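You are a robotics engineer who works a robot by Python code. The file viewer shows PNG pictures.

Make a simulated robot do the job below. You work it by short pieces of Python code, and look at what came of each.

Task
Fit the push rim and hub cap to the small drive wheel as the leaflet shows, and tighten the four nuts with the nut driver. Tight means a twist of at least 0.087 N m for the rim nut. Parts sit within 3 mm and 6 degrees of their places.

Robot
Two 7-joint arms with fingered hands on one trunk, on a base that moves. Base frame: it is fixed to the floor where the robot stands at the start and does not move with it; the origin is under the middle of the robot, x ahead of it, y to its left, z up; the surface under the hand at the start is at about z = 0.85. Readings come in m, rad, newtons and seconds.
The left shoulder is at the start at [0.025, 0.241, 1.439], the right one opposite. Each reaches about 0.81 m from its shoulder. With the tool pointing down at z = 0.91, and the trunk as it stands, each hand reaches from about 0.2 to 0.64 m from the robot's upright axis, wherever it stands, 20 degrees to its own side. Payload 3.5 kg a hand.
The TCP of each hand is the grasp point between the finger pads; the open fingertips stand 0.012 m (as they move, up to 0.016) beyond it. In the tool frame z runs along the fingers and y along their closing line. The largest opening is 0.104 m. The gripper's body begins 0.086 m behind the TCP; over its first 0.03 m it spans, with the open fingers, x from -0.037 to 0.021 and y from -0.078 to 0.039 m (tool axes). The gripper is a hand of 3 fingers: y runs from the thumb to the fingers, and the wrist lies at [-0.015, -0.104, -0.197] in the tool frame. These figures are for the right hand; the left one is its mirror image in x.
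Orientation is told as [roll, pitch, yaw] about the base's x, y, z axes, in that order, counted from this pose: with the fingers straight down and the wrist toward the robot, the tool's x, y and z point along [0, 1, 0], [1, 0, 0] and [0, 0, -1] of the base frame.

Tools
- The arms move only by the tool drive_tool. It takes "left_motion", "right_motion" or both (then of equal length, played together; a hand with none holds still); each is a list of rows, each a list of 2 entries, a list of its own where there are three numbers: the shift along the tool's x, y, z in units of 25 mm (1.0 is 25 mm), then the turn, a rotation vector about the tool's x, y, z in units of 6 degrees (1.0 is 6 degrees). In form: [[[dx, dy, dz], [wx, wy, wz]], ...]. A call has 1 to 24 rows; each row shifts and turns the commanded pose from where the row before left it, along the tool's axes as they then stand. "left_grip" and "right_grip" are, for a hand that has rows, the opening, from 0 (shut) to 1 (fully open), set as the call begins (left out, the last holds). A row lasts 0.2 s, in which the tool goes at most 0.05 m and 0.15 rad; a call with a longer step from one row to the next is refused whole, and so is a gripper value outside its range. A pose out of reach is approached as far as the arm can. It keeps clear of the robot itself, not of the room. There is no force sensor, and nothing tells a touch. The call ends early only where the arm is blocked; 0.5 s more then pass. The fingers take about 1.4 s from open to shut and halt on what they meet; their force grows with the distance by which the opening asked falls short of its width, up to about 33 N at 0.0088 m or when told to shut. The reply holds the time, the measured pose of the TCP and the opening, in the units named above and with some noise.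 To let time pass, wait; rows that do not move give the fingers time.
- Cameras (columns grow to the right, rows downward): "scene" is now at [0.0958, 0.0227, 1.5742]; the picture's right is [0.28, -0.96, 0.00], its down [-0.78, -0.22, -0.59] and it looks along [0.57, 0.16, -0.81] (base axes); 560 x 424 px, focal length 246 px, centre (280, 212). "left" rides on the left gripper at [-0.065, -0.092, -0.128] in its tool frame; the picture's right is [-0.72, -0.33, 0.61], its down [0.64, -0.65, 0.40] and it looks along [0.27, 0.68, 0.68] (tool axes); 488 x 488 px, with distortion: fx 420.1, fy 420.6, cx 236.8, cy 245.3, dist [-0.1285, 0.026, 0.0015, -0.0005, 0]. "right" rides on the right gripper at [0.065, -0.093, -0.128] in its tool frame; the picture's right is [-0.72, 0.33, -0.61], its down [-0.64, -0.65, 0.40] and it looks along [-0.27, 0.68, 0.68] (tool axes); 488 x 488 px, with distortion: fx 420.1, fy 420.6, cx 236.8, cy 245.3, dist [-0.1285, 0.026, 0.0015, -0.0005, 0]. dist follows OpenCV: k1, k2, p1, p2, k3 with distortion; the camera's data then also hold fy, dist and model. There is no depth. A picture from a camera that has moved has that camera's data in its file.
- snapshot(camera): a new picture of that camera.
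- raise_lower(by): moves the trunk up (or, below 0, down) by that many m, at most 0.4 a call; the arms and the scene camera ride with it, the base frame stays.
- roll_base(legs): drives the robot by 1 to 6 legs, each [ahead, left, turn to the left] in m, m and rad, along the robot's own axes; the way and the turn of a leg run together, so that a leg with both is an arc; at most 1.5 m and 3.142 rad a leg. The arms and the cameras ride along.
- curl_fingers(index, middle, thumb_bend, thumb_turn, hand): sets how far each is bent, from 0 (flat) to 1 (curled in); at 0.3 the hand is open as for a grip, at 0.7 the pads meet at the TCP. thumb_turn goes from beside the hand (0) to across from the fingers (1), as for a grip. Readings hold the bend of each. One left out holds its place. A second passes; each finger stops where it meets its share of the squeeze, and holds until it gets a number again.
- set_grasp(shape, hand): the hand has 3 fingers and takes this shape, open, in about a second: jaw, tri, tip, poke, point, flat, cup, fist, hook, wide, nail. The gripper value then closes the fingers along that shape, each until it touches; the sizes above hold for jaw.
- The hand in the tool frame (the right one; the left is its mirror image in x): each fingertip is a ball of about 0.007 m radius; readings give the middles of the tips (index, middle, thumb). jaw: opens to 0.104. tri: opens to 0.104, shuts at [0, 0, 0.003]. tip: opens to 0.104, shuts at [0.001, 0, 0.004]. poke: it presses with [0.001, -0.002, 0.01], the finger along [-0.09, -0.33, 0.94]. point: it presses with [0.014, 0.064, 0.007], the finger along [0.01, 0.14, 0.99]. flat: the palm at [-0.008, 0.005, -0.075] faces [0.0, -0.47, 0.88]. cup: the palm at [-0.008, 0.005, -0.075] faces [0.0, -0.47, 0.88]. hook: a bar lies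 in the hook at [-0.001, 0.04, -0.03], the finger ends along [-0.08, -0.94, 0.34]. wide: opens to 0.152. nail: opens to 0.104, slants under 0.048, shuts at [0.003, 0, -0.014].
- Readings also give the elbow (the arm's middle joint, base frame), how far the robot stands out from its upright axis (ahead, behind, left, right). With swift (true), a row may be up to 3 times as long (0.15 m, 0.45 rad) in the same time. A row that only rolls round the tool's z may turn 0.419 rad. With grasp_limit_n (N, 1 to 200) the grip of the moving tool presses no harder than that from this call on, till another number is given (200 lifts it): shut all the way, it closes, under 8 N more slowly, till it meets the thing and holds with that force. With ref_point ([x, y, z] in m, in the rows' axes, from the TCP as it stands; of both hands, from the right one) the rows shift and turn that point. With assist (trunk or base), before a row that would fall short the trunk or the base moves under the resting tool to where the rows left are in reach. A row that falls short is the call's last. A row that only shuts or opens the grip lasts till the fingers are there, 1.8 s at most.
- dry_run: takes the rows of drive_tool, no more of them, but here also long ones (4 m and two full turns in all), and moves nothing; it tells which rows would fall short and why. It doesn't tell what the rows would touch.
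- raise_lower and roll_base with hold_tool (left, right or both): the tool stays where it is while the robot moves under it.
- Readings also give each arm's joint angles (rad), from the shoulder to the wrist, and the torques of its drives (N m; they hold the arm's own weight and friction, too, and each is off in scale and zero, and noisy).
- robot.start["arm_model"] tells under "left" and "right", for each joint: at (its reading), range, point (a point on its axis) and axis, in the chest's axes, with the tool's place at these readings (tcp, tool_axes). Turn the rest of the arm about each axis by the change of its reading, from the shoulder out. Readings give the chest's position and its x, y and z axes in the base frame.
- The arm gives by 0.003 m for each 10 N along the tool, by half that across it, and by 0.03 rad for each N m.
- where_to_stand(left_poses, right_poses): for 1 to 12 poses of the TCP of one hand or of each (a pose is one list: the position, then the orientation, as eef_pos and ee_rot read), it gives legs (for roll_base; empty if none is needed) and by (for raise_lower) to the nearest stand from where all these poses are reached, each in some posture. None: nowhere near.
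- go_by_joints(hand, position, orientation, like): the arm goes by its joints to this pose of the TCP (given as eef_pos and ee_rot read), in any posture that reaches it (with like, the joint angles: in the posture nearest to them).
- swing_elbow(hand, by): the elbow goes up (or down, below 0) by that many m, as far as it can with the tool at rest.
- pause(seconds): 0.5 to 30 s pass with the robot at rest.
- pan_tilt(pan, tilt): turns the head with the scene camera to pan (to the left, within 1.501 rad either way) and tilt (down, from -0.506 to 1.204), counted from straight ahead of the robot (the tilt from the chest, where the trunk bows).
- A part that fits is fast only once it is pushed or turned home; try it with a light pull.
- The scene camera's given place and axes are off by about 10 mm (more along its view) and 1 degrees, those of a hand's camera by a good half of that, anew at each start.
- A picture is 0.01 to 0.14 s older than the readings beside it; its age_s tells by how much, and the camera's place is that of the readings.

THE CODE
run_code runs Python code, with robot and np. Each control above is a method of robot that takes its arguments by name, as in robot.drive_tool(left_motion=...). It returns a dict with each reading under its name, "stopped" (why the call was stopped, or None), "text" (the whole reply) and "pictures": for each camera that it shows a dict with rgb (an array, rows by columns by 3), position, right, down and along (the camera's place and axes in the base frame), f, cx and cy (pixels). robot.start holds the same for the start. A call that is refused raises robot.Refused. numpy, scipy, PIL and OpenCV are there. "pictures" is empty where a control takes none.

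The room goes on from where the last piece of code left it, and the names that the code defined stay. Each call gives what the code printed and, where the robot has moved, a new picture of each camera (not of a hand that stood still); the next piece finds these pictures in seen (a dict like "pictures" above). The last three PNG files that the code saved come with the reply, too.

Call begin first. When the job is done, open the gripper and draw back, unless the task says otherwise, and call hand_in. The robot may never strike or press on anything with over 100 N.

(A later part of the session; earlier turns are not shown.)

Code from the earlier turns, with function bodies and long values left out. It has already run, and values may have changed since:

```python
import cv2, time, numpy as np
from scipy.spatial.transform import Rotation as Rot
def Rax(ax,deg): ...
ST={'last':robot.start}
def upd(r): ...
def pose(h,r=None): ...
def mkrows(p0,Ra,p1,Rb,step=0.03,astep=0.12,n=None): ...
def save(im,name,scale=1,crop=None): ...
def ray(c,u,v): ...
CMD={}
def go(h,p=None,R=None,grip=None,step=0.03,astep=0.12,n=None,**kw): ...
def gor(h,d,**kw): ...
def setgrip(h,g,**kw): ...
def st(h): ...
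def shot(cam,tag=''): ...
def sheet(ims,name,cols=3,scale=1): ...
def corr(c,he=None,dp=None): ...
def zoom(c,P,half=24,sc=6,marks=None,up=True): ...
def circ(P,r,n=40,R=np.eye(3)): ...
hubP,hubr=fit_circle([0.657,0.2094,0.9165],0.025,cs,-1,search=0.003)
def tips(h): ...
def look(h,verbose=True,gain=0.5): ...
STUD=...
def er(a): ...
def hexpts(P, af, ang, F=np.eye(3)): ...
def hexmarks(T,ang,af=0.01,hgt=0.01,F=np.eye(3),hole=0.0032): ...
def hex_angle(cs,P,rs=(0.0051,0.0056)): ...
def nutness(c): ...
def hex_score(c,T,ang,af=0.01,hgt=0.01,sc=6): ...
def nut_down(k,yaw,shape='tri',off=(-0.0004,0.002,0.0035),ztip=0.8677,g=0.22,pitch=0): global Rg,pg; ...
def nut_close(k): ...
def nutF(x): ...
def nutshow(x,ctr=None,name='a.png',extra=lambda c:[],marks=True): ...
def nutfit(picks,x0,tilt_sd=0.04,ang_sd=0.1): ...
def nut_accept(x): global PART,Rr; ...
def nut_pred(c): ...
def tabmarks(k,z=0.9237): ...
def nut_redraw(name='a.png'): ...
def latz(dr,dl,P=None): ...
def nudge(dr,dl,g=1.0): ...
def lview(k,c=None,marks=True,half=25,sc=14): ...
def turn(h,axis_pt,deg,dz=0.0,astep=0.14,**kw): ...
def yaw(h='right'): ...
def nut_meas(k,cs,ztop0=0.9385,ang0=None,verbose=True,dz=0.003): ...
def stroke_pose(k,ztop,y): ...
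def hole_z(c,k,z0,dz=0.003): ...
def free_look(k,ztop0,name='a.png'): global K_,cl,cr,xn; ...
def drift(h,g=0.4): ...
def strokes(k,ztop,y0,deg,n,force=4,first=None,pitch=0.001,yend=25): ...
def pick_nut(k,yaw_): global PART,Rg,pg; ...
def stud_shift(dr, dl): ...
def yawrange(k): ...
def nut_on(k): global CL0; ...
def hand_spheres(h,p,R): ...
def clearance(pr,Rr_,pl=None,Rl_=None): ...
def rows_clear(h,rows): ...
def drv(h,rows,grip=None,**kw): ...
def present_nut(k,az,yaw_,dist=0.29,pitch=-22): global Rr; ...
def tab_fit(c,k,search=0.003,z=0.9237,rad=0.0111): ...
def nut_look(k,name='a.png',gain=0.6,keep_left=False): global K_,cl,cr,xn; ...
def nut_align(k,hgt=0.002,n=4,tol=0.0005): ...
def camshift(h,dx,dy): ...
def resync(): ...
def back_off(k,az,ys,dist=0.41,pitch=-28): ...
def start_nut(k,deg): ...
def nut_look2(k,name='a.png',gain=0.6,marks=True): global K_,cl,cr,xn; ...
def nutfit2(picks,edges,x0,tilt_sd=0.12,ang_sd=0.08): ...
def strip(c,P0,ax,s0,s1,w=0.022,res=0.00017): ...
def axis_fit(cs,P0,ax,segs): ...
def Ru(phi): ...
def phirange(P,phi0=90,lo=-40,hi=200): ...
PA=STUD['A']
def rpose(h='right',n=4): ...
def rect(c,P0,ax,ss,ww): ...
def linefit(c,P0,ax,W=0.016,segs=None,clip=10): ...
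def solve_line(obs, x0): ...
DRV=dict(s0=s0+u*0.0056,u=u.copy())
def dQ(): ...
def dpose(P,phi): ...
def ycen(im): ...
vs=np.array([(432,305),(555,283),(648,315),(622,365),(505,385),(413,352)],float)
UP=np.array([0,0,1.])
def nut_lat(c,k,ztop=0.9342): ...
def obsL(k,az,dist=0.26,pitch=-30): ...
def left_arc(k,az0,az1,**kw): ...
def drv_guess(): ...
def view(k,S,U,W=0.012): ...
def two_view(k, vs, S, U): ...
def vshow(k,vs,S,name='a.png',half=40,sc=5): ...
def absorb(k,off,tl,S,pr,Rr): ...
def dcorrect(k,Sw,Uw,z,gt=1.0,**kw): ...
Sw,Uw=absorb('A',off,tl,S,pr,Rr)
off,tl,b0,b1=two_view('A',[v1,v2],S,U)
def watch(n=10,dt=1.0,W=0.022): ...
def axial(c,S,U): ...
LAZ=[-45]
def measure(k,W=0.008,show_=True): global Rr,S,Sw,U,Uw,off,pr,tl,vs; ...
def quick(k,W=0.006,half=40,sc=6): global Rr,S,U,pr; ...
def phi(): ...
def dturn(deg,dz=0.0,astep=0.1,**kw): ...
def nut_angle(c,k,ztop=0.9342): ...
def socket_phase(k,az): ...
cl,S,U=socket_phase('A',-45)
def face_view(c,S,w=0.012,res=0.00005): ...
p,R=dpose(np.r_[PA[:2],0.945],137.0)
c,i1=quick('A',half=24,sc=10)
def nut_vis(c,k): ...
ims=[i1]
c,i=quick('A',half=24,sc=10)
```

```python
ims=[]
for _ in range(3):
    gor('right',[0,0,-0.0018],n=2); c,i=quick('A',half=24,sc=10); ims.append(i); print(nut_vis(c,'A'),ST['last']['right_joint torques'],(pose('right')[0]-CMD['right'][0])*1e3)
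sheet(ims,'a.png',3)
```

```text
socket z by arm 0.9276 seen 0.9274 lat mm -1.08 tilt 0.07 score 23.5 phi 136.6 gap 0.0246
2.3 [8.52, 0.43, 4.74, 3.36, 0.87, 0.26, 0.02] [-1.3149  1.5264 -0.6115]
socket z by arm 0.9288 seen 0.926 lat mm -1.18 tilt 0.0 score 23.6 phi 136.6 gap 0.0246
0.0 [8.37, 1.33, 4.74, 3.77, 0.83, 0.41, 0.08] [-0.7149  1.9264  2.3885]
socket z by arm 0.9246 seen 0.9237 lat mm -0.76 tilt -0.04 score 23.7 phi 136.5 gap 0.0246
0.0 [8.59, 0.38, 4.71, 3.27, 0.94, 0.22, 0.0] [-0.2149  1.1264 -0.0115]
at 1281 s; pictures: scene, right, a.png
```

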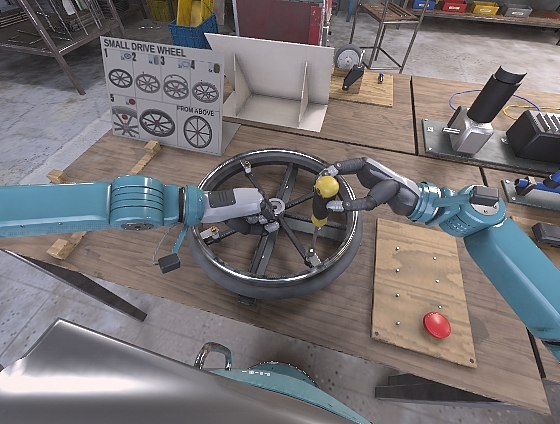

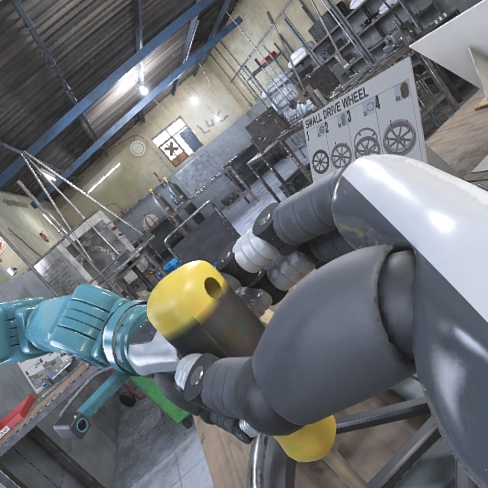

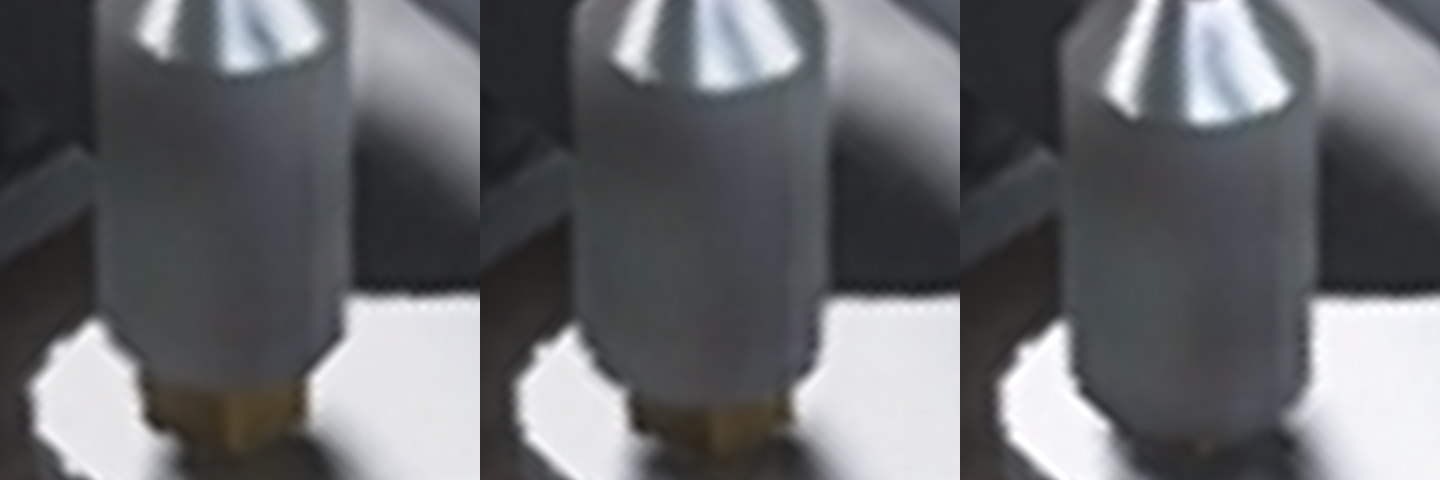

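```python
def dturn_dry(deg):
    pc,Rc=CMD['right']; ax=pc+Rc@DRV['s0']; n=int(np.ceil(abs(np.radians(deg))/0.1)); n=min(n,24); rows=[]; pp,Rp=pc,Rc
    for i in range(1,n+1):
        Q=Rax([0,0,1],deg*i/n); p=ax+Q@(pc-ax); R=Q@Rc; rows+=mkrows(pp,Rp,p,R,n=1); pp,Rp=p,R
    t=robot.dry_run(right_motion=rows)['text']; return n,'\n'.join(l for l in t.split('\n') if 'fingertips' not in l)[:200]
print(dturn_dry(-62)); 
dturn(-31); c,i1=quick('A',half=24,sc=10); print(ST['last']['right_joint torques'],(pose('right')[0]-CMD['right'][0])*1e3)
if 'every' in dturn_dry(-31)[1]:
    dturn(-31); c,i2=quick('A',half=24,sc=10); print(ST['last']['right_joint torques'],(pose('right')[0]-CMD['right'][0])*1e3)
sheet([i1,i2],'a.png',2)
save(strip(c,np.r_[PA[:2],S[2]],UP,0.11,0.24,w=0.035,res=0.00015),'b.png')
```

```text
(11, 'every row is in reach')
socket z by arm 0.9258 seen 0.924 lat mm -0.51 tilt 0.4 score 23.2 phi 105.8 gap 0.0243
[7.59, 1.91, 5.65, 3.1, -0.22, 0.71, 0.11] [-0.6747 -0.3225  1.1885]
socket z by arm 0.926 seen 0.9242 lat mm -0.71 tilt -0.13 score 22.7 phi 74.5 gap 0.0243
[5.65, 0.5, 3.98, 3.18, -0.96, 0.07, 0.01] [-0.7978  1.5532  1.3885]
at 1285 s; pictures: scene, right, a.png, b.png
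```

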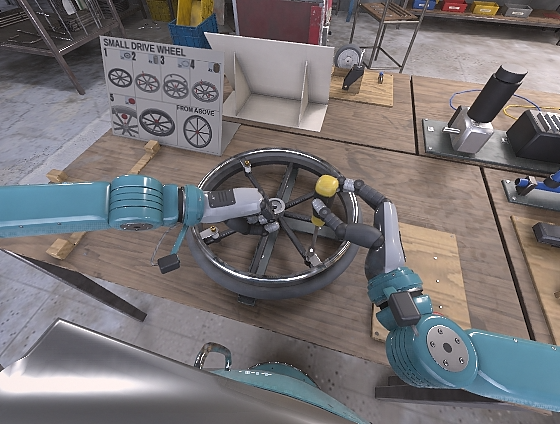

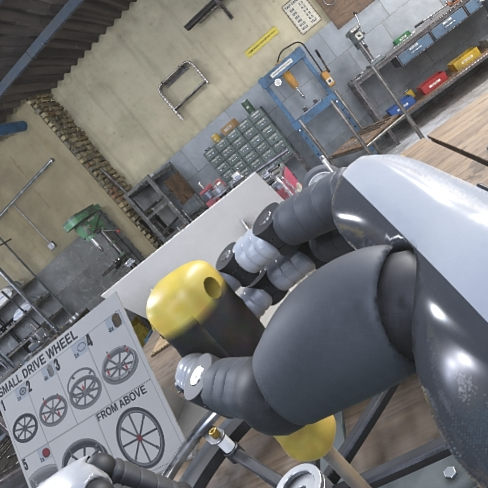

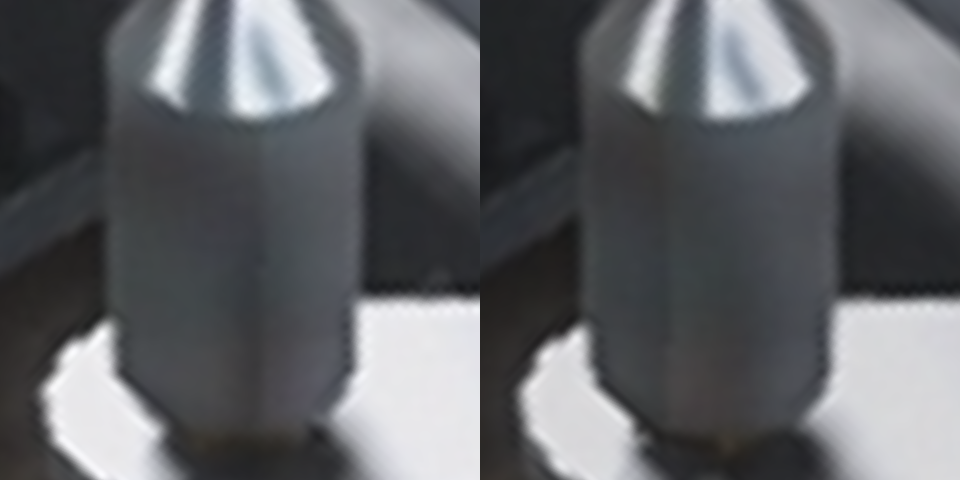

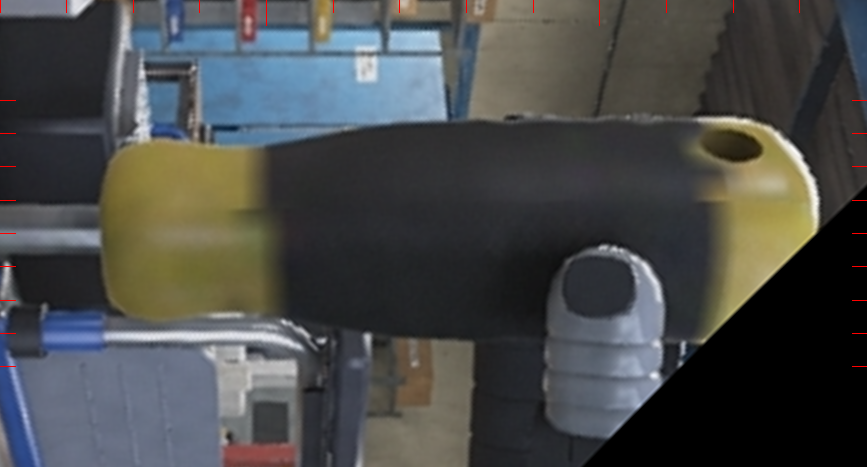

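```python
setgrip('right',0.31,grasp_limit_n=20)
c,i1=quick('A',W=0.012,half=24,sc=10); print(tips('right'))
setgrip('right',0.38)
c,i2=quick('A',W=0.012,half=24,sc=10); print(tips('right'))
cr=shot('right')
sheet([i1,i2,cr['rgb'][:480,:480]],'a.png',3)
save(strip(c,np.r_[PA[:2],S[2]],UP,-0.01,0.24,w=0.035,res=0.00025),'b.png')
```

```text
socket z by arm 0.926 seen 0.9221 lat mm -0.52 tilt 0.02 score 23.5 phi 74.6 gap 0.0331
[[ 0.0094  0.0234  0.0044]
 [-0.0091  0.0241  0.0033]
 [ 0.0016 -0.0232  0.003 ]]
socket z by arm 0.926 seen 0.922 lat mm -0.37 tilt -0.2 score 23.1 phi 74.6 gap 0.0381
[[ 0.0091  0.0275  0.0045]
 [-0.0089  0.0267  0.0037]
 [ 0.0004 -0.0284  0.0033]]
at 1287 s; pictures: scene, right, a.png, b.png
```

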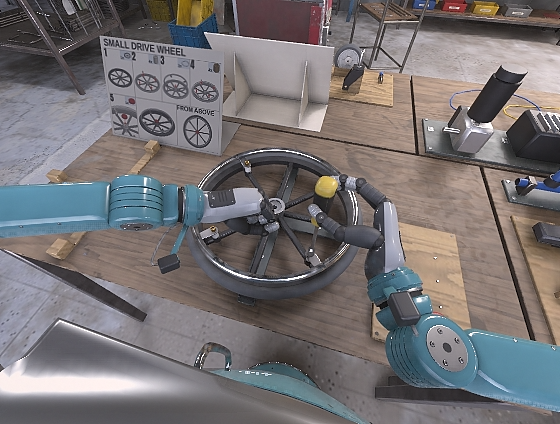

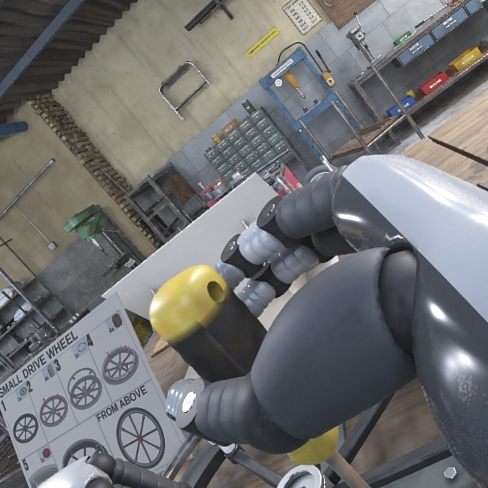

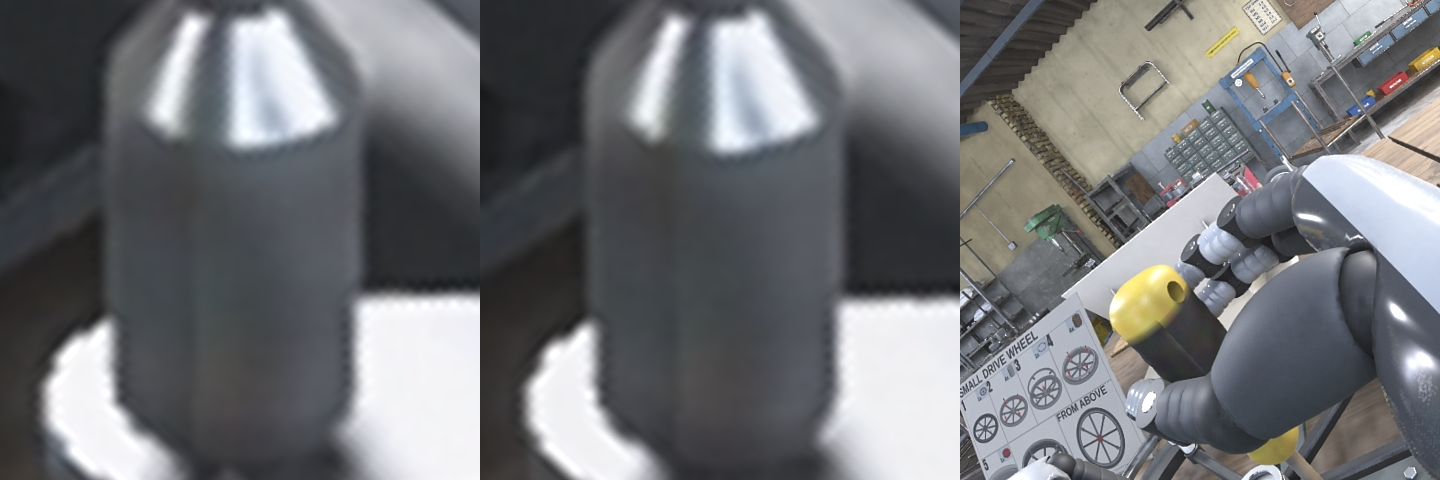

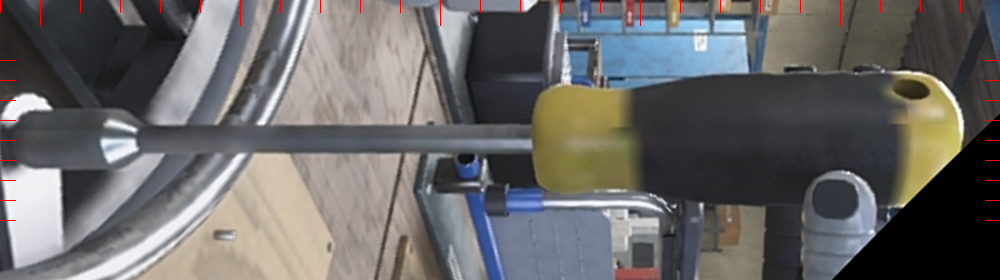

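```python
GOFF=np.array([-0.190,-0.001,-0.003])
def neat(k,ph):
    R=Ru(ph); return np.r_[STUD[k][:2],0.9237]-R@GOFF,R
def arc(k,ph0,ph1,astep=0.11,dry=False,**kw):
    n=int(np.ceil(abs(np.radians(ph1-ph0))/astep)); rows=[]; pp,Rp=CMD['right']
    for a in np.linspace(ph0,ph1,n+1)[1:]:
        p,R=neat(k,a); rows+=mkrows(pp,Rp,p,R,n=1); pp,Rp=p,R
    if dry: return '\n'.join(l for l in robot.dry_run(right_motion=rows)['text'].split('\n') if 'fingertips' not in l)[:220]
    return drv('right',rows,**kw)
def recentre(k,ph):
    p,R=rpose(n=4); pc,Rc=CMD['right']; CMD['right']=(pc+0.8*(p-pc),Rot.from_rotvec(0.6*Rot.from_matrix(R@Rc.T).as_rotvec()).as_matrix()@Rc); go('right',*neat(k,ph),n=1)
setgrip('right',0.52)
dturn(12)
go('right',*neat('A',87),step=0.004,astep=0.04)
print([round(float(clearance(*neat('A',a))),3) for a in (90,140,180)],arc('A',87,178,dry=True))
cr0=shot('right'); c,i1=quick('A',W=0.012,half=24,sc=10)
arc('A',87,178); recentre('A',178)
DRV['s0']=GOFF.copy(); DRV['u']=np.array([1.,0,0])
cr1=shot('right'); c,i2=quick('A',W=0.012,half=24,sc=10); st('right')
sheet([cr0['rgb'],cr1['rgb'],c['rgb']],'a.png',3)
```

```text
[0.05, 0.048, 0.043] every row is in reach
socket z by arm 0.9192 seen 0.9211 lat mm -1.54 tilt 3.28 score 22.9 phi 86.5 gap 0.0526
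socket z by arm 0.9244 seen 0.922 lat mm -0.66 tilt -0.0 score 23.8 phi 177.8 gap 0.0526
right cmd [0.5553 0.0821 1.1137] [90. -0. 88.] err mm [0.4 0.1 0.7] deg [ 0.12  0.12 -0.22] gap 0.0526 t 1293.9
at 1294 s; pictures: scene, right, a.png
```

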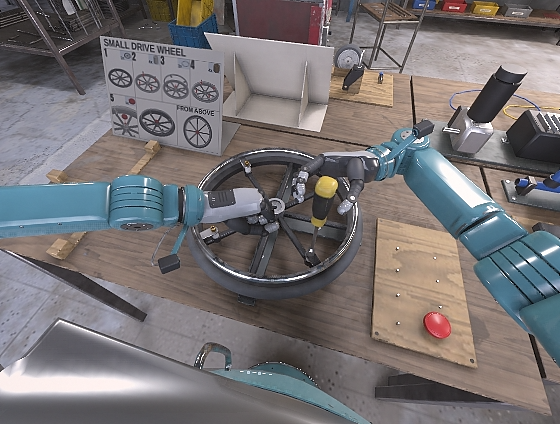

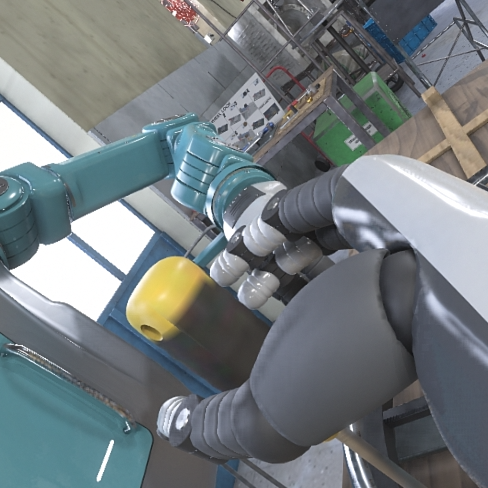

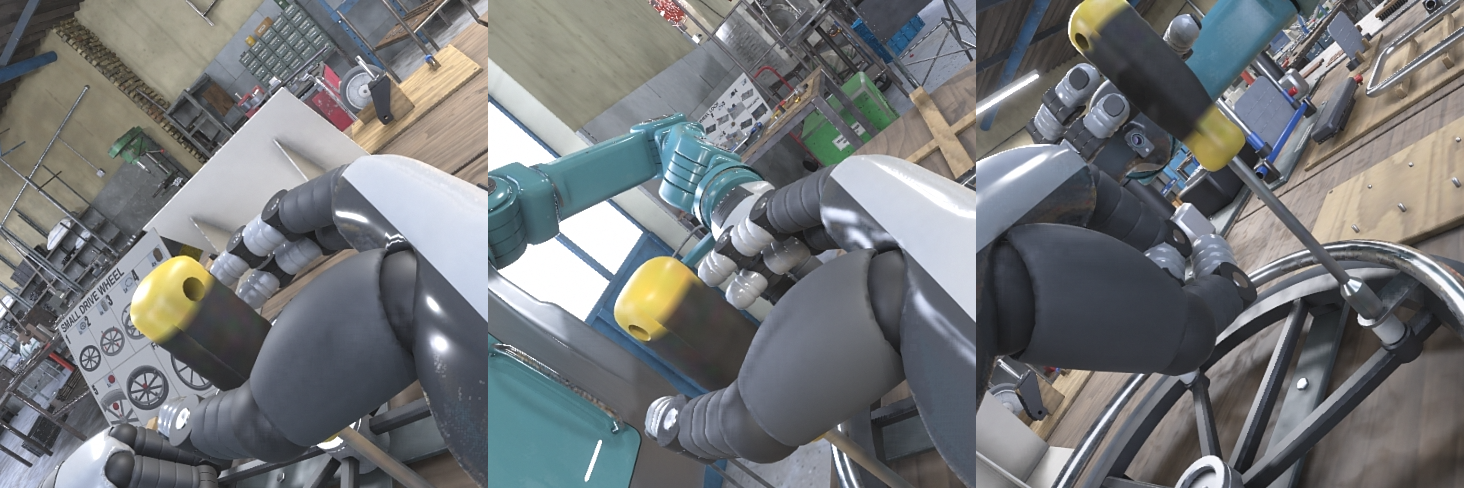

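```python
def yawerr():
    p,R=rpose(n=2); e=np.degrees(Rot.from_matrix(R@CMD['right'][1].T).as_rotvec()); return e,(p-CMD['right'][0])*1e3
def crop(c): return cv2.resize(c['rgb'][235:435,110:310],None,fx=1.5,fy=1.5,interpolation=cv2.INTER_CUBIC)
def hole_px(c):
    im=c['rgb'][235:385,110:260]; hsv=cv2.cvtColor(im,cv2.COLOR_RGB2HSV)
    m=((hsv[...,0]>18)&(hsv[...,0]<36)&(hsv[...,1]>70)).astype(np.uint8); n,lab,stt,cen=cv2.connectedComponentsWithStats(m); k=1+stt[1:,4].argmax(); mk=lab==k
    v=hsv[...,2].astype(float); med=np.median(v[mk]); hull=np.zeros_like(m); cv2.fillConvexPoly(hull,cv2.convexHull(np.argwhere(mk&(v>0.75*med))[:,::-1].astype(np.int32)),1); hull=cv2.erode(hull,np.ones((3,3),np.uint8))
    d=((v<0.58*med)&(hull>0)).astype(np.uint8); n,lab,stt,cen=cv2.connectedComponentsWithStats(d)
    yc=np.argwhere(hull>0).mean(0)[::-1]
    if n<2: return None,yc.round(1)
    k=1+stt[1:,4].argmax(); return (cen[k]-yc).round(1),int(stt[k,4])
def stroke(k,phs,force=15,name='a.png'):
    setgrip('right',0.0,grasp_limit_n=force); ims=[]; ph=phs[0]
    for p_ in phs:
        if p_!=ph: arc(k,ph,p_,astep=0.08)
        ph=p_; c=shot('right'); e,dp=yawerr(); ims.append(crop(c)); r=ST['last']
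        print('phi',p_,'rot err',e.round(2),'pos',dp.round(1),'gap',r['right_finger_gap'],'hole',hole_px(c),'tips',(tips('right')*1e3).round(1).tolist(),'tq',r['right_joint torques'][4:])
    sheet(ims,name,5); return ims
ims=stroke('A',[178,152,126,100,76]); c,i=quick('A',W=0.008,half=24,sc=10)
```

```text
phi 178 rot err [ 0.23  0.   -0.22] pos [0.4 0.2 0.8] gap 0.0212 hole (array([-17. ,  31.3]), 71) tips [[8.4, 15.3, 4.6], [-8.8, 15.5, 3.7], [0.1, -21.5, 3.2]] tq [0.93, -0.03, -0.01]
phi 152 rot err [0.21 0.03 0.28] pos [-1.1  1.4 -0.6] gap 0.0205 hole (array([-13.6,  34.2]), 184) tips [[8.0, 17.1, 3.7], [-8.1, 16.5, 5.1], [0.1, -19.8, 3.5]] tq [0.36, 0.07, -0.09]
phi 126 rot err [-0.02 -0.44  0.38] pos [-0.4 -0.4 -0.5] gap 0.0199 hole (array([-12.9,  33.4]), 195) tips [[8.0, 17.1, 3.7], [-7.9, 15.6, 5.1], [0.1, -19.8, 3.5]] tq [0.08, 0.45, -0.03]
phi 100 rot err [-0.16 -0.32 -0.03] pos [-1.3 -0.3 -0.3] gap 0.0198 hole (array([-12.5,  33.6]), 212) tips [[8.0, 17.1, 3.7], [-8.4, 15.6, 4.6], [0.1, -19.8, 3.5]] tq [-0.29, 0.37, -0.04]
phi 76 rot err [ 0.03 -0.42  0.48] pos [-0.3  0.6 -0.6] gap 0.0205 hole (array([-10.6,  32.9]), 231) tips [[8.8, 16.5, 3.7], [-8.5, 15.7, 5.3], [0.1, -19.8, 3.5]] tq [-0.34, 0.35, -0.11]
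socket z by arm 0.9231 seen 0.922 lat mm -0.51 tilt -0.22 score 24.3 phi 76.5 gap 0.0205
at 1302 s; pictures: scene, right, a.png
```

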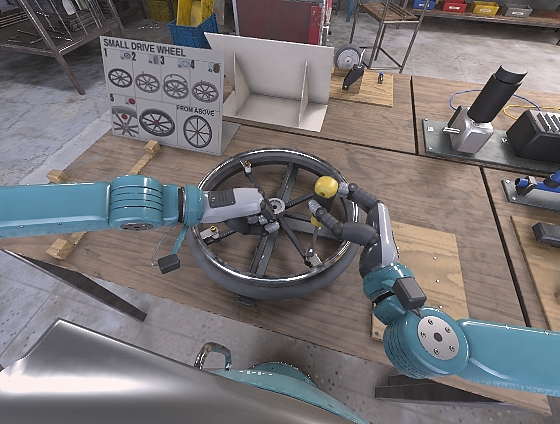

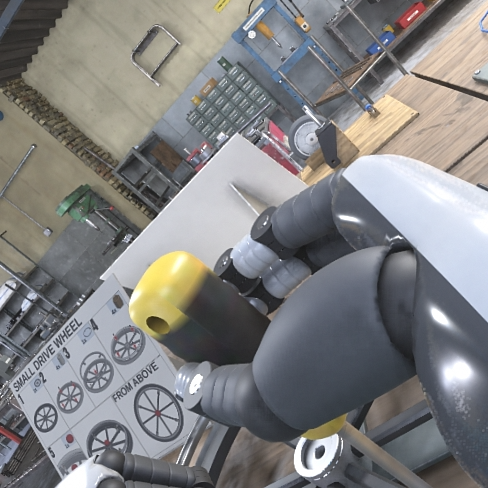

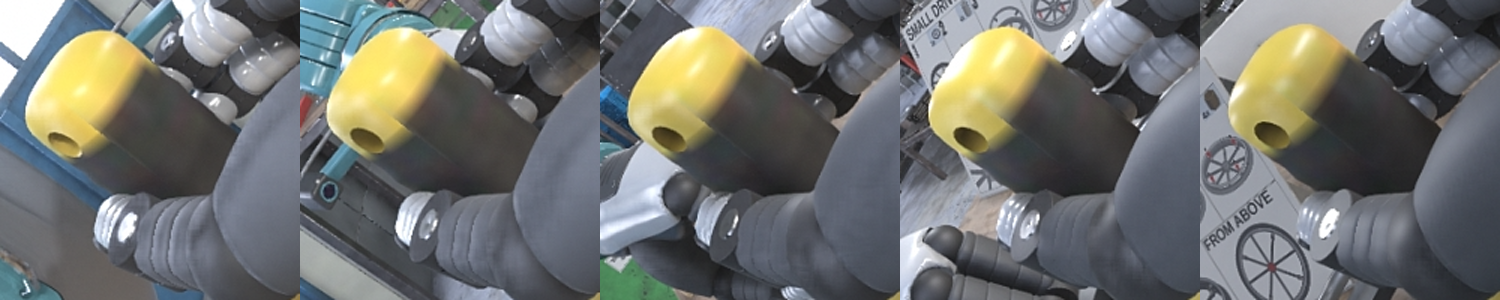

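```python
def back(k,ph0,ph1):
    setgrip('right',0.52); arc(k,ph0,ph1); recentre(k,ph1)
    c,i=quick(k,W=0.01); return c
back('A',76,178)
ims=stroke('A',[178,152,126,100,76]); c,i=quick('A',W=0.008,half=24,sc=10)
```

```text
socket z by arm 0.9237 seen 0.922 lat mm -0.8 tilt 0.13 score 22.6 phi 178.1 gap 0.0533
phi 178 rot err [-0.11  0.02  0.06] pos [ 1.1 -1.  -0.1] gap 0.0251 hole (array([ 19.6, -10.4]), 241) tips [[9.1, 18.8, 4.6], [-8.4, 18.0, 3.7], [-0.2, -23.5, 2.6]] tq [0.92, 0.08, 0.01]
phi 152 rot err [0.32 0.11 0.34] pos [ 1.4 -2.2 -1.1] gap 0.0244 hole (array([ 26.6, -15.1]), 223) tips [[9.5, 16.5, 4.1], [-8.4, 18.0, 3.7], [0.5, -21.4, 2.9]] tq [0.38, 0.31, -0.12]
phi 126 rot err [-0.01 -0.36  0.04] pos [ 0.8 -0.3  0.1] gap 0.0212 hole (array([24.5, 14.5]), 12) tips [[8.8, 12.0, 2.6], [-9.0, 14.1, 3.0], [0.3, -16.1, 0.6]] tq [0.25, 0.41, 0.02]
phi 100 rot err [-0.02 -0.12  0.14] pos [ 1.6  1.5 -0.1] gap 0.0111 hole (array([28.1,  8.7]), 58) tips [[8.6, 8.6, 3.5], [-8.5, 7.0, 2.8], [0.0, -10.6, 1.3]] tq [-0.12, 0.77, 0.02]
phi 76 rot err [-0.89  0.16  0.48] pos [ 2.6  3.4 -0.6] gap 0.0078 hole (array([-13.2,  33.4]), 243) tips [[8.6, 8.6, 3.5], [-8.9, 5.7, 1.3], [0.3, -8.5, 1.1]] tq [-0.32, 1.41, -0.02]
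socket z by arm 0.9232 seen 0.9242 lat mm -0.2 tilt 2.93 score 12.9 phi 76.5 gap 0.0078
at 1316 s; pictures: scene, right, a.png
```

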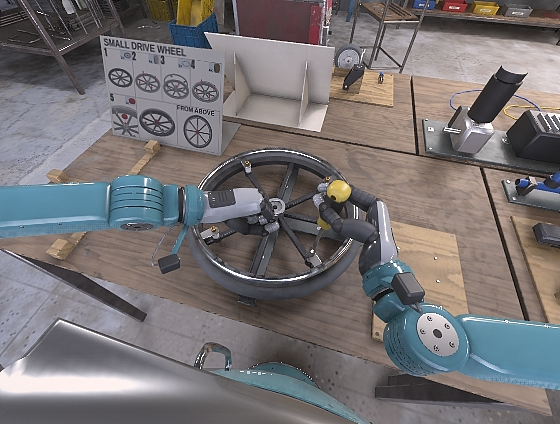

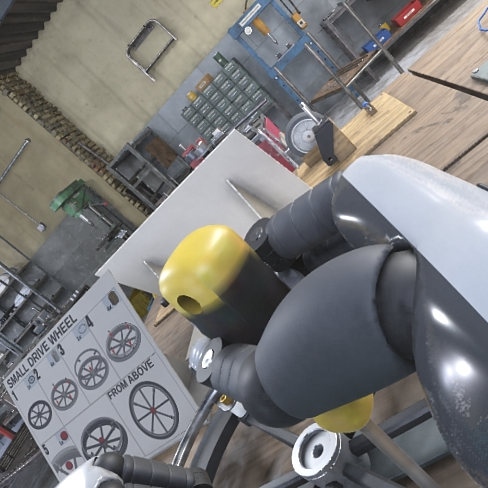

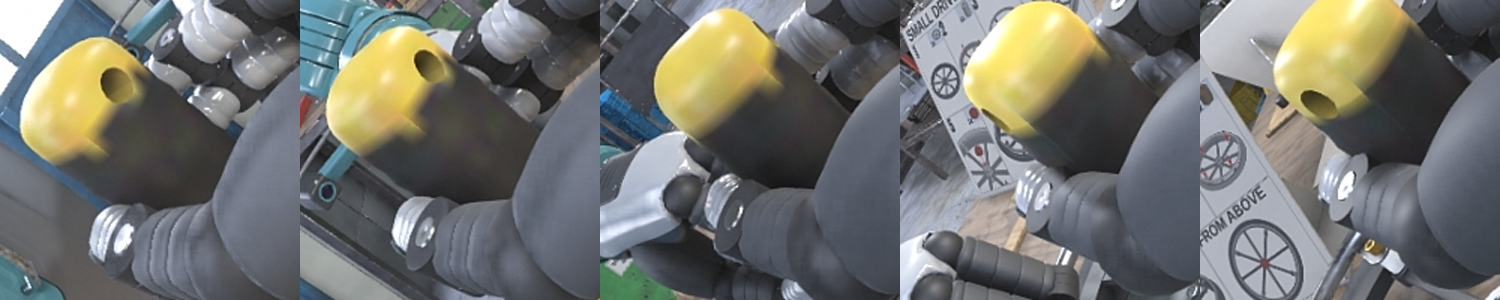

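```python
c=look('left',False,gain=0); S0=np.r_[PA[:2],0.9225]
f=linefit(c,S0,UP,W=0.022); print(np.array(f['d'])*1e3,f['score'],f['n'])
cs=corr(shot('scene')); fs=linefit(cs,S0,UP,W=0.022); print(np.array(fs['d'])*1e3,fs['score'],fs['n'])
sheet([zoom(c,np.r_[PA[:2],0.935],half=30,sc=8,marks=[]),c['rgb'][:480,:480]],'a.png',2)
save(np.vstack([strip(c,S0,UP,-0.01,0.24,w=0.04,res=0.00025),strip(cs,S0,UP,-0.01,0.24,w=0.04,res=0.00025)]),'b.png')
```

```text
[-0.8   7.15] 23.512610058841062 [-0.6955 -0.7186  0.    ]
[-7.05  4.6 ] 10.282113673354786 [ 0.0944 -0.9955  0.    ]
at 1316 s; pictures: a.png, b.png
```

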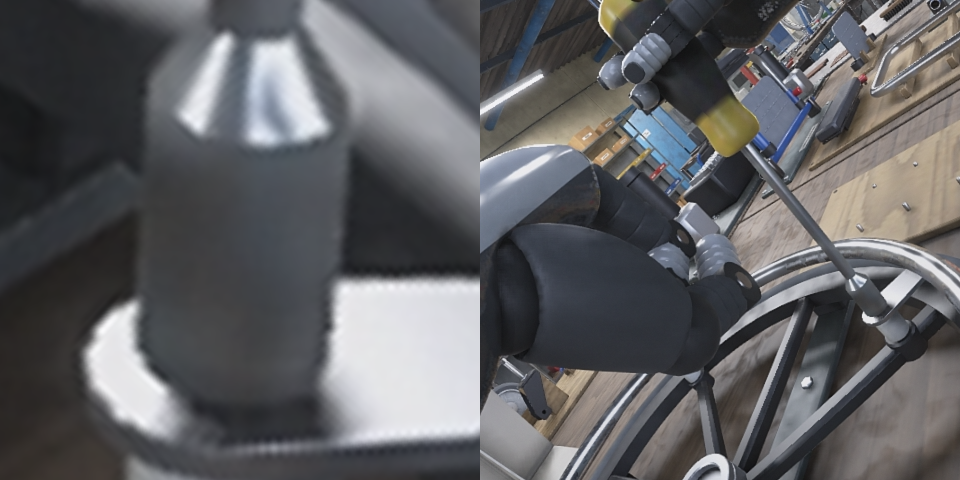

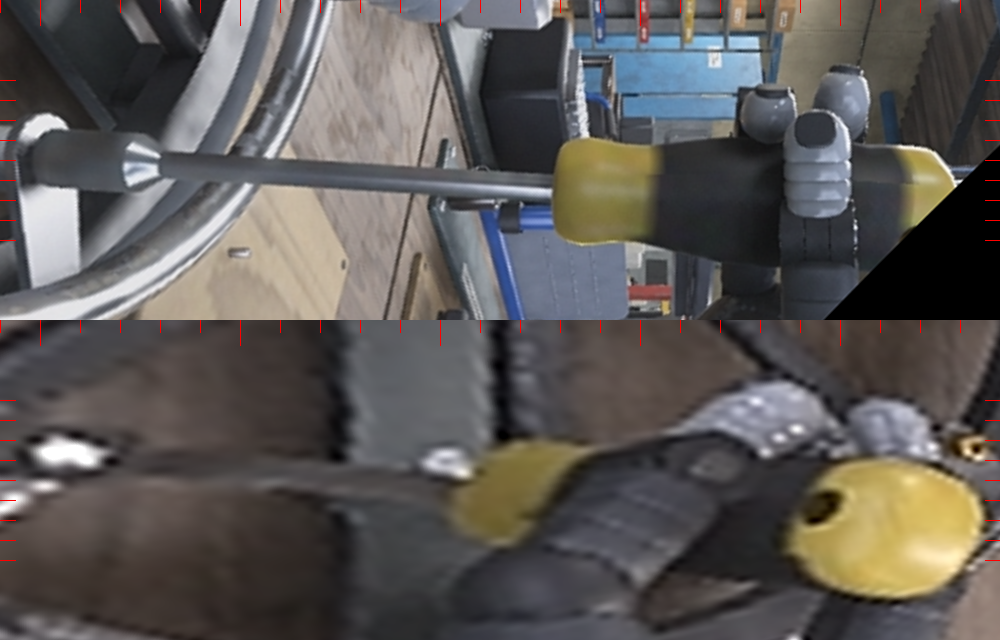

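```python
gor('right',er(76)*0.009,step=0.003)
setgrip('right',0.52)
c,i1=quick('A',W=0.012,half=24,sc=10)
arc('A',76,140); recentre('A',140)
c,i2=quick('A',W=0.012,half=24,sc=10)
sheet([i1,i2,zoom(c,hubP,half=48,sc=5,marks=[circ(hubP,0.026)])],'a.png',3)
print([ (k,round(nut_lat(c,k)['d']*1e3,2)) for k in 'B'])
```

```text
socket z by arm 0.9232 seen 0.9221 lat mm -1.03 tilt 0.18 score 25.3 phi 76.2 gap 0.0531
socket z by arm 0.9217 seen 0.9218 lat mm -0.62 tilt 0.04 score 24.7 phi 139.9 gap 0.0534
[('B', np.float64(-1.85))]
at 1324 s; pictures: scene, right, a.png
```

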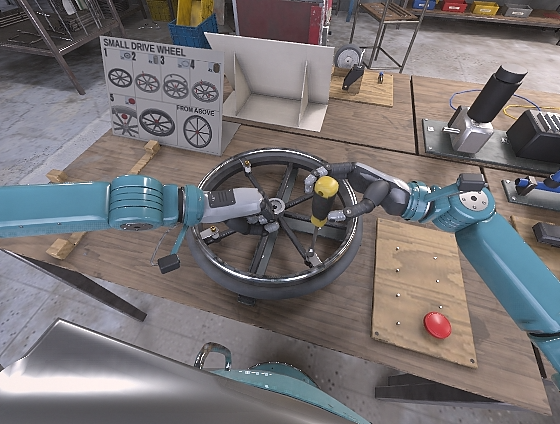

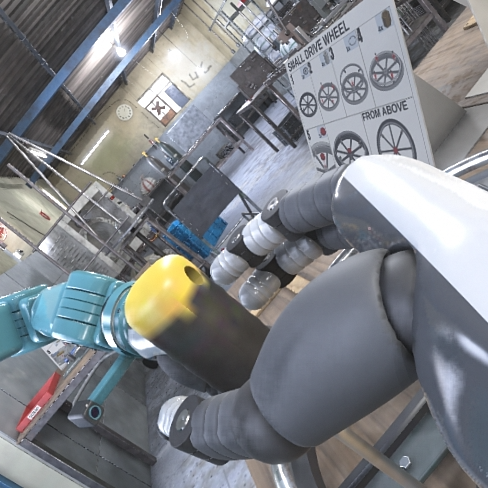

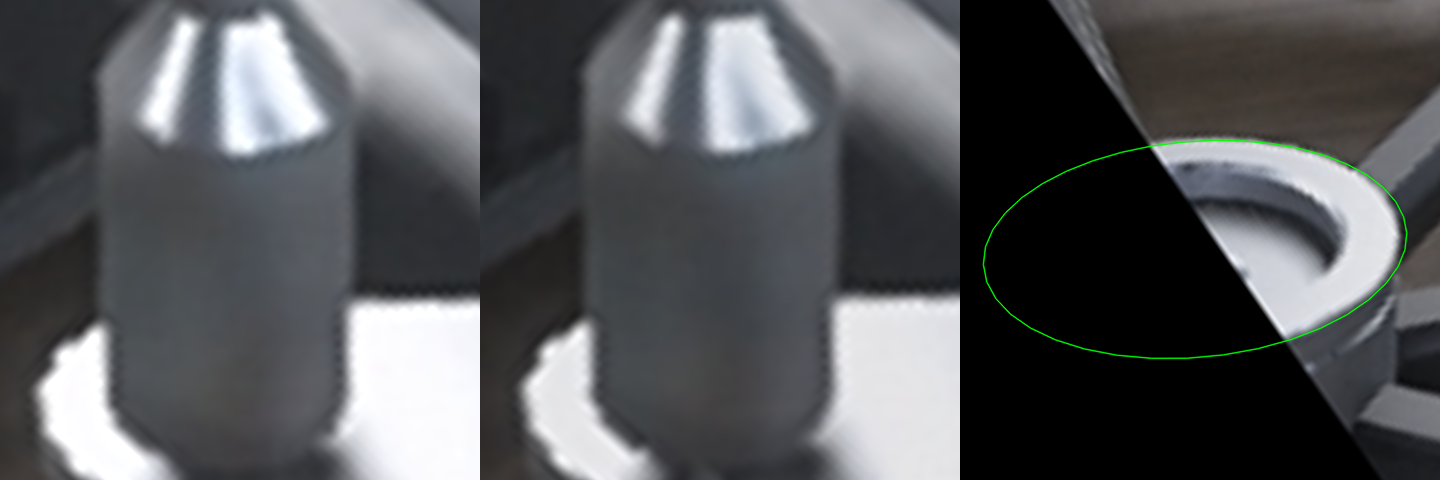

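```python
def hole_az(c,k,rad=0.0145):
    c=corr(c) if 'nloc' not in c and 'tcp' not in c else c
    im=c['rgb'][215:385,100:280]; hsv=cv2.cvtColor(im,cv2.COLOR_RGB2HSV)
    m=((hsv[...,0]>18)&(hsv[...,0]<36)&(hsv[...,1]>70)).astype(np.uint8); n,lab,stt,cen=cv2.connectedComponentsWithStats(m); j=1+stt[1:,4].argmax(); mk=lab==j
    v=hsv[...,2].astype(float); med=np.median(v[mk]); hull=np.zeros_like(m); cv2.fillConvexPoly(hull,cv2.convexHull(np.argwhere(mk&(v>0.75*med))[:,::-1].astype(np.int32)),1)
    d=((v<0.58*med)&(hull>0)&(hsv[...,1]>110)).astype(np.uint8); d=cv2.morphologyEx(d,cv2.MORPH_OPEN,np.ones((4,4),np.uint8)); n,lab,stt,cen=cv2.connectedComponentsWithStats(d)
    if n<2: return None
    j=1+stt[1:,4].argmax(); uv=cen[j]+[100,215]; o,dd=ray(c,*uv); q=o[:2]-STUD[k][:2]; a=dd[:2]@dd[:2]; b=q@dd[:2]; D=b*b-a*(q@q-rad**2)
    t=(-b-np.sqrt(max(D,0)))/a; P=o+dd*t
    return round(float(np.degrees(np.arctan2(P[1]-STUD[k][1],P[0]-STUD[k][0]))%180),1),round(float(P[2]),4),int(stt[j,4])
def twist(k,ph,deg=28,force=25,n=4):
    c0=shot('right'); a0=hole_az(c0,k)
    ims=stroke(k,list(np.round(np.linspace(ph,ph-deg,n+1),1)),force=force)
    c,i=quick(k,W=0.012)
    setgrip('right',0.52); arc(k,ph-deg,ph); c1=shot('right'); print('hole before/after',a0,hole_az(c1,k))
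    sheet([crop(c0)]+ims+[crop(c1)],'a.png',4)
arc('A',140,160); recentre('A',160)
twist('A',160)
```

```text
phi 160.0 rot err [-0.16 -0.11  0.13] pos [ 0.2  0.7 -1. ] gap 0.0265 hole (array([ 25.8, -14. ]), 238) tips [[8.5, 17.6, 4.1], [-9.3, 18.4, 3.1], [-0.1, -20.6, 2.3]] tq [0.81, 0.25, 0.02]
phi 153.0 rot err [-0.18 -0.22  0.14] pos [-0.4  0.8 -0.7] gap 0.0242 hole (array([ 26.5, -14.2]), 235) tips [[8.5, 17.6, 4.1], [-9.3, 18.4, 3.1], [-0.1, -20.6, 2.3]] tq [0.75, 0.29, 0.03]
phi 146.0 rot err [0.21 0.01 0.26] pos [-0.2  0.6 -0.7] gap 0.0239 hole (array([ 27. , -15.6]), 209) tips [[8.5, 17.6, 4.1], [-8.1, 19.0, 3.9], [0.4, -20.9, 2.3]] tq [0.91, 0.57, -0.03]
phi 139.0 rot err [-0.13  0.2   0.62] pos [-0.6 -1.2 -1.1] gap 0.0234 hole (array([ 28.5, -17.7]), 179) tips [[8.5, 17.6, 4.1], [-9.4, 18.2, 2.6], [0.3, -19.4, 2.0]] tq [0.76, 0.7, 0.0]
phi 132.0 rot err [-0.07  0.01  0.34] pos [-0.7 -0.8  0. ] gap 0.0205 hole (array([ 31. , -21.6]), 101) tips [[8.7, 16.2, 4.4], [-9.1, 17.5, 3.5], [-1.6, -17.3, 2.5]] tq [0.46, 0.5, -0.05]
socket z by arm 0.9237 seen 0.9228 lat mm -0.98 tilt 0.07 score 23.7 phi 132.3 gap 0.0205
hole before/after (166.8, 1.1403, 252) (158.4, 1.141, 288)
at 1334 s; pictures: scene, right, a.png
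```

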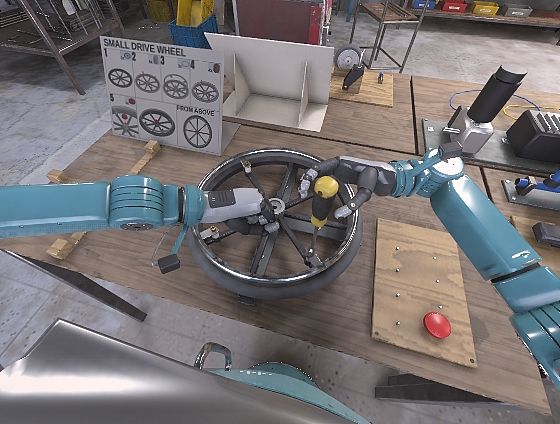

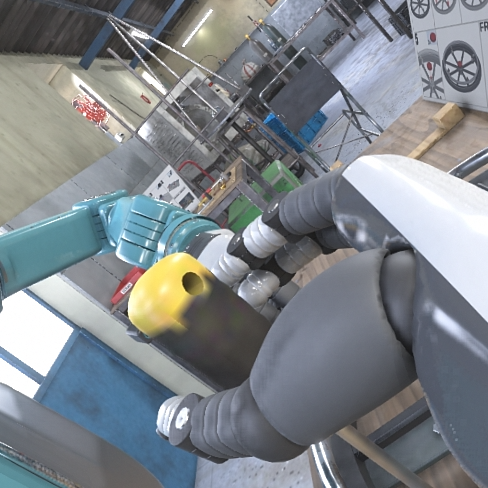

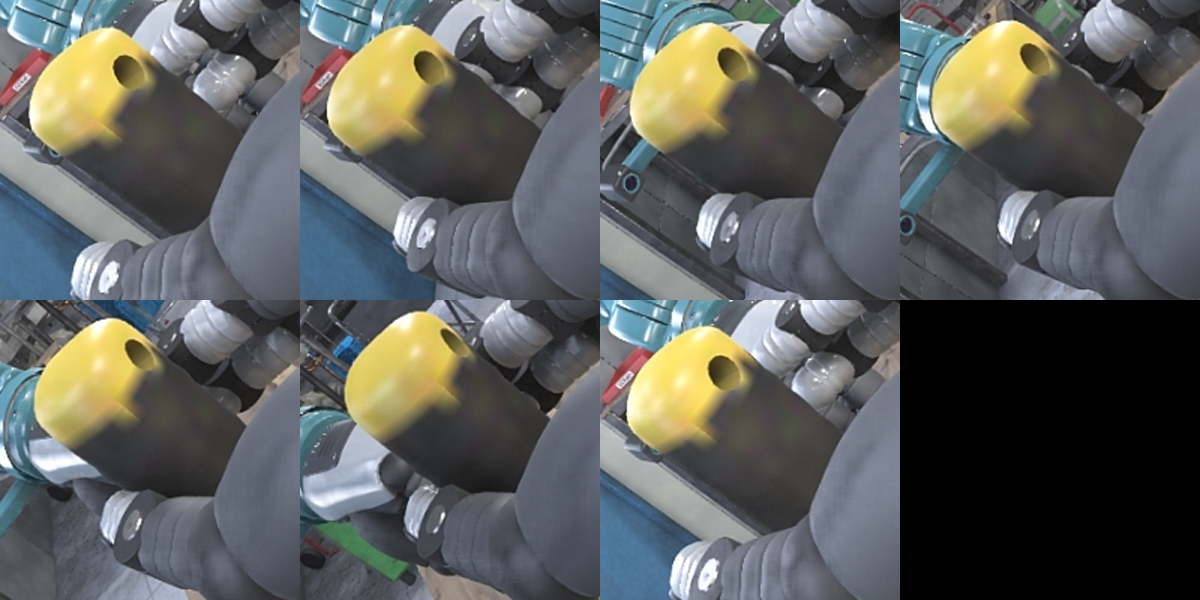

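```python
def vtorque():
    # joint axes' vertical parts, for a rough torque reading
    m=robot.start['arm_model']['right']; r=ST['last']; q=np.array(r['right_joint angles']); Rc=np.array(r['chest axes']).T; Q=np.eye(3); ax=[]
    for j in range(7):
        a=Q@np.array(m['axis'][j]); ax.append(Rc@a); Q=Rot.from_rotvec(a*(q[j]-m['at'][j])).as_matrix()@Q
    return np.array(ax)
print(vtorque().round(2))
twist('A',160)
```

```text
[[ 0.12 -0.99  0.  ]
 [-0.7  -0.08 -0.71]
 [ 0.71 -0.21 -0.67]
 [ 0.44 -0.61  0.66]
 [ 0.73  0.67  0.12]
 [ 0.11  0.07 -0.99]
 [-0.55  0.84 -0.  ]]
phi 160.0 rot err [-0.16 -0.11  0.07] pos [ 0.2 -1.6 -0.4] gap 0.0246 hole (array([23.8, -9.1]), 305) tips [[9.3, 17.7, 4.0], [-8.4, 19.1, 2.9], [-0.1, -21.2, 3.0]] tq [0.99, 0.22, 0.03]
phi 153.0 rot err [-0.15 -0.04  0.37] pos [-0.8  0.7 -1.3] gap 0.022 hole (array([ 24.9, -11.2]), 284) tips [[9.3, 17.7, 4.0], [-9.5, 18.8, 4.5], [-0.3, -20.0, 2.6]] tq [0.98, 0.59, 0.0]
phi 146.0 rot err [-0.22  0.09  0.26] pos [ 0.1  0.2 -0.5] gap 0.0219 hole (array([ 27.2, -14. ]), 229) tips [[9.3, 17.7, 4.0], [-9.5, 18.8, 4.5], [-0.2, -18.8, 2.2]] tq [0.73, 0.48, -0.02]
phi 139.0 rot err [-0.07  0.    0.85] pos [-1.  -0.1 -1.3] gap 0.0216 hole (array([ 29.3, -17.4]), 186) tips [[8.0, 17.1, 4.1], [-7.3, 17.9, 4.4], [-0.1, -17.6, 1.7]] tq [0.81, 0.9, 0.02]
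phi 132.0 rot err [ 0.14  0.12 -0.12] pos [-0.3  0.3 -1. ] gap 0.0182 hole (array([ 32.5, -23.2]), 59) tips [[7.8, 11.5, 3.9], [-8.7, 11.5, 2.2], [0.4, -11.8, 1.1]] tq [0.5, 0.89, 0.0]
socket z by arm 0.9227 seen 0.9236 lat mm -1.02 tilt -0.51 score 25.4 phi 131.9 gap 0.0182
hole before/after (158.4, 1.141, 291) (160.1, 1.1402, 285)
at 1342 s; pictures: scene, a.png
```

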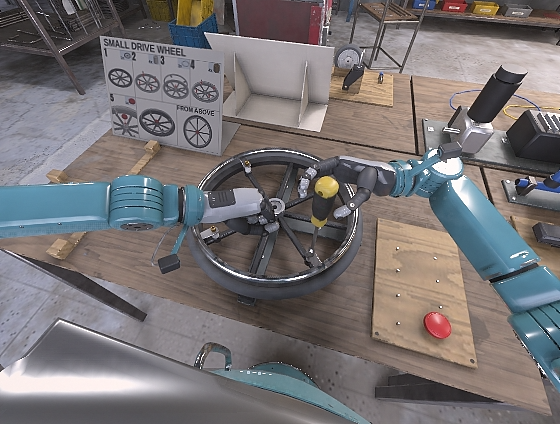

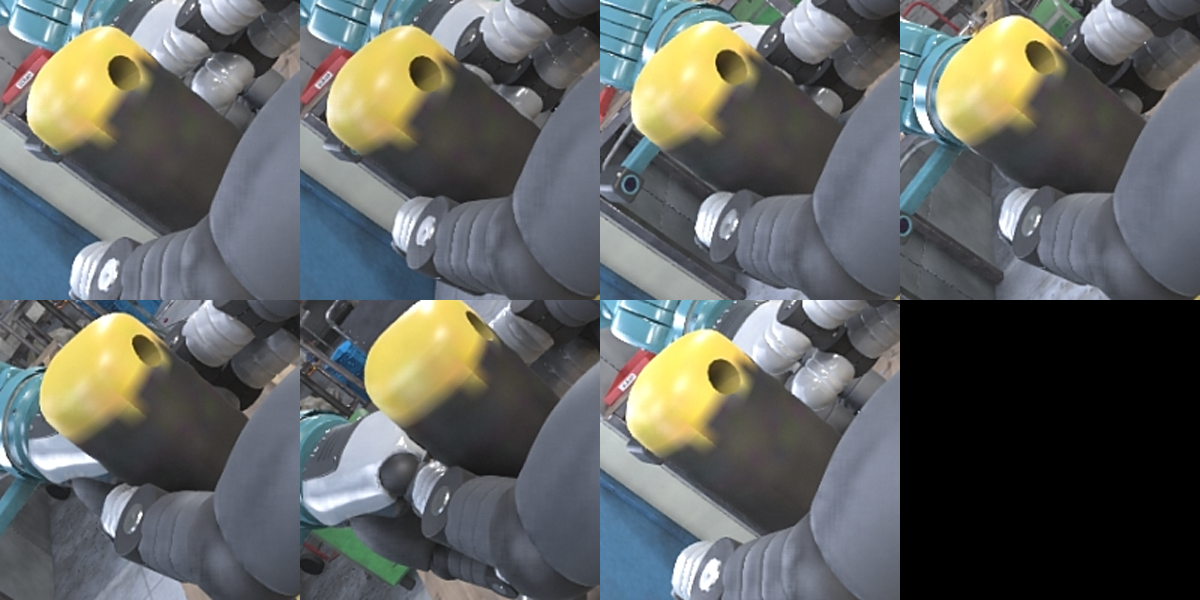

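```python
GOFF=np.array([-0.190,-0.001,0.0015]); DRV['s0']=GOFF.copy()
go('right',*neat('A',160),n=2)
twist('A',160,deg=24,force=28)
```

```text
phi 160.0 rot err [ 0.11 -0.21  0.19] pos [-0.6 -0.5 -1.3] gap 0.0233 hole (array([ 22.3, -10.1]), 282) tips [[8.8, 18.4, 5.4], [-9.4, 17.6, 4.5], [0.6, -24.3, 2.7]] tq [0.94, 0.22, 0.01]
phi 154.0 rot err [-0.05  0.04  0.46] pos [-0.8 -1.  -0.9] gap 0.0196 hole (array([23.2, -9.6]), 307) tips [[8.2, 16.9, 5.5], [-9.4, 17.6, 4.5], [-0.1, -22.9, 4.0]] tq [0.93, 0.17, -0.05]
phi 148.0 rot err [-0.17  0.05  0.73] pos [-1.3  0.7 -0.5] gap 0.0195 hole (array([ 24.2, -10.4]), 289) tips [[9.3, 18.2, 4.9], [-9.4, 17.6, 4.5], [0.5, -21.7, 2.9]] tq [0.78, 0.47, -0.02]
phi 142.0 rot err [-0.16  0.36  0.77] pos [ 0.9  0.4 -1.2] gap 0.0192 hole (array([ 24.1, -10.1]), 299) tips [[9.3, 18.2, 4.9], [-9.4, 17.6, 4.5], [0.5, -21.7, 2.9]] tq [0.32, 0.46, -0.13]
phi 136.0 rot err [-0.12  0.13  0.64] pos [ 1.4 -0.1 -1.7] gap 0.0186 hole (array([ 25.2, -10.5]), 306) tips [[11.4, 17.9, 5.0], [-9.4, 17.6, 4.5], [1.1, -21.5, 3.5]] tq [0.4, 0.6, -0.09]
socket z by arm 0.922 seen 0.9218 lat mm -1.1 tilt 0.48 score 24.9 phi 136.6 gap 0.0186
hole before/after (161.1, 1.1411, 285) (141.2, 1.1373, 91)
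at 1351 s; pictures: scene, right, a.png
```

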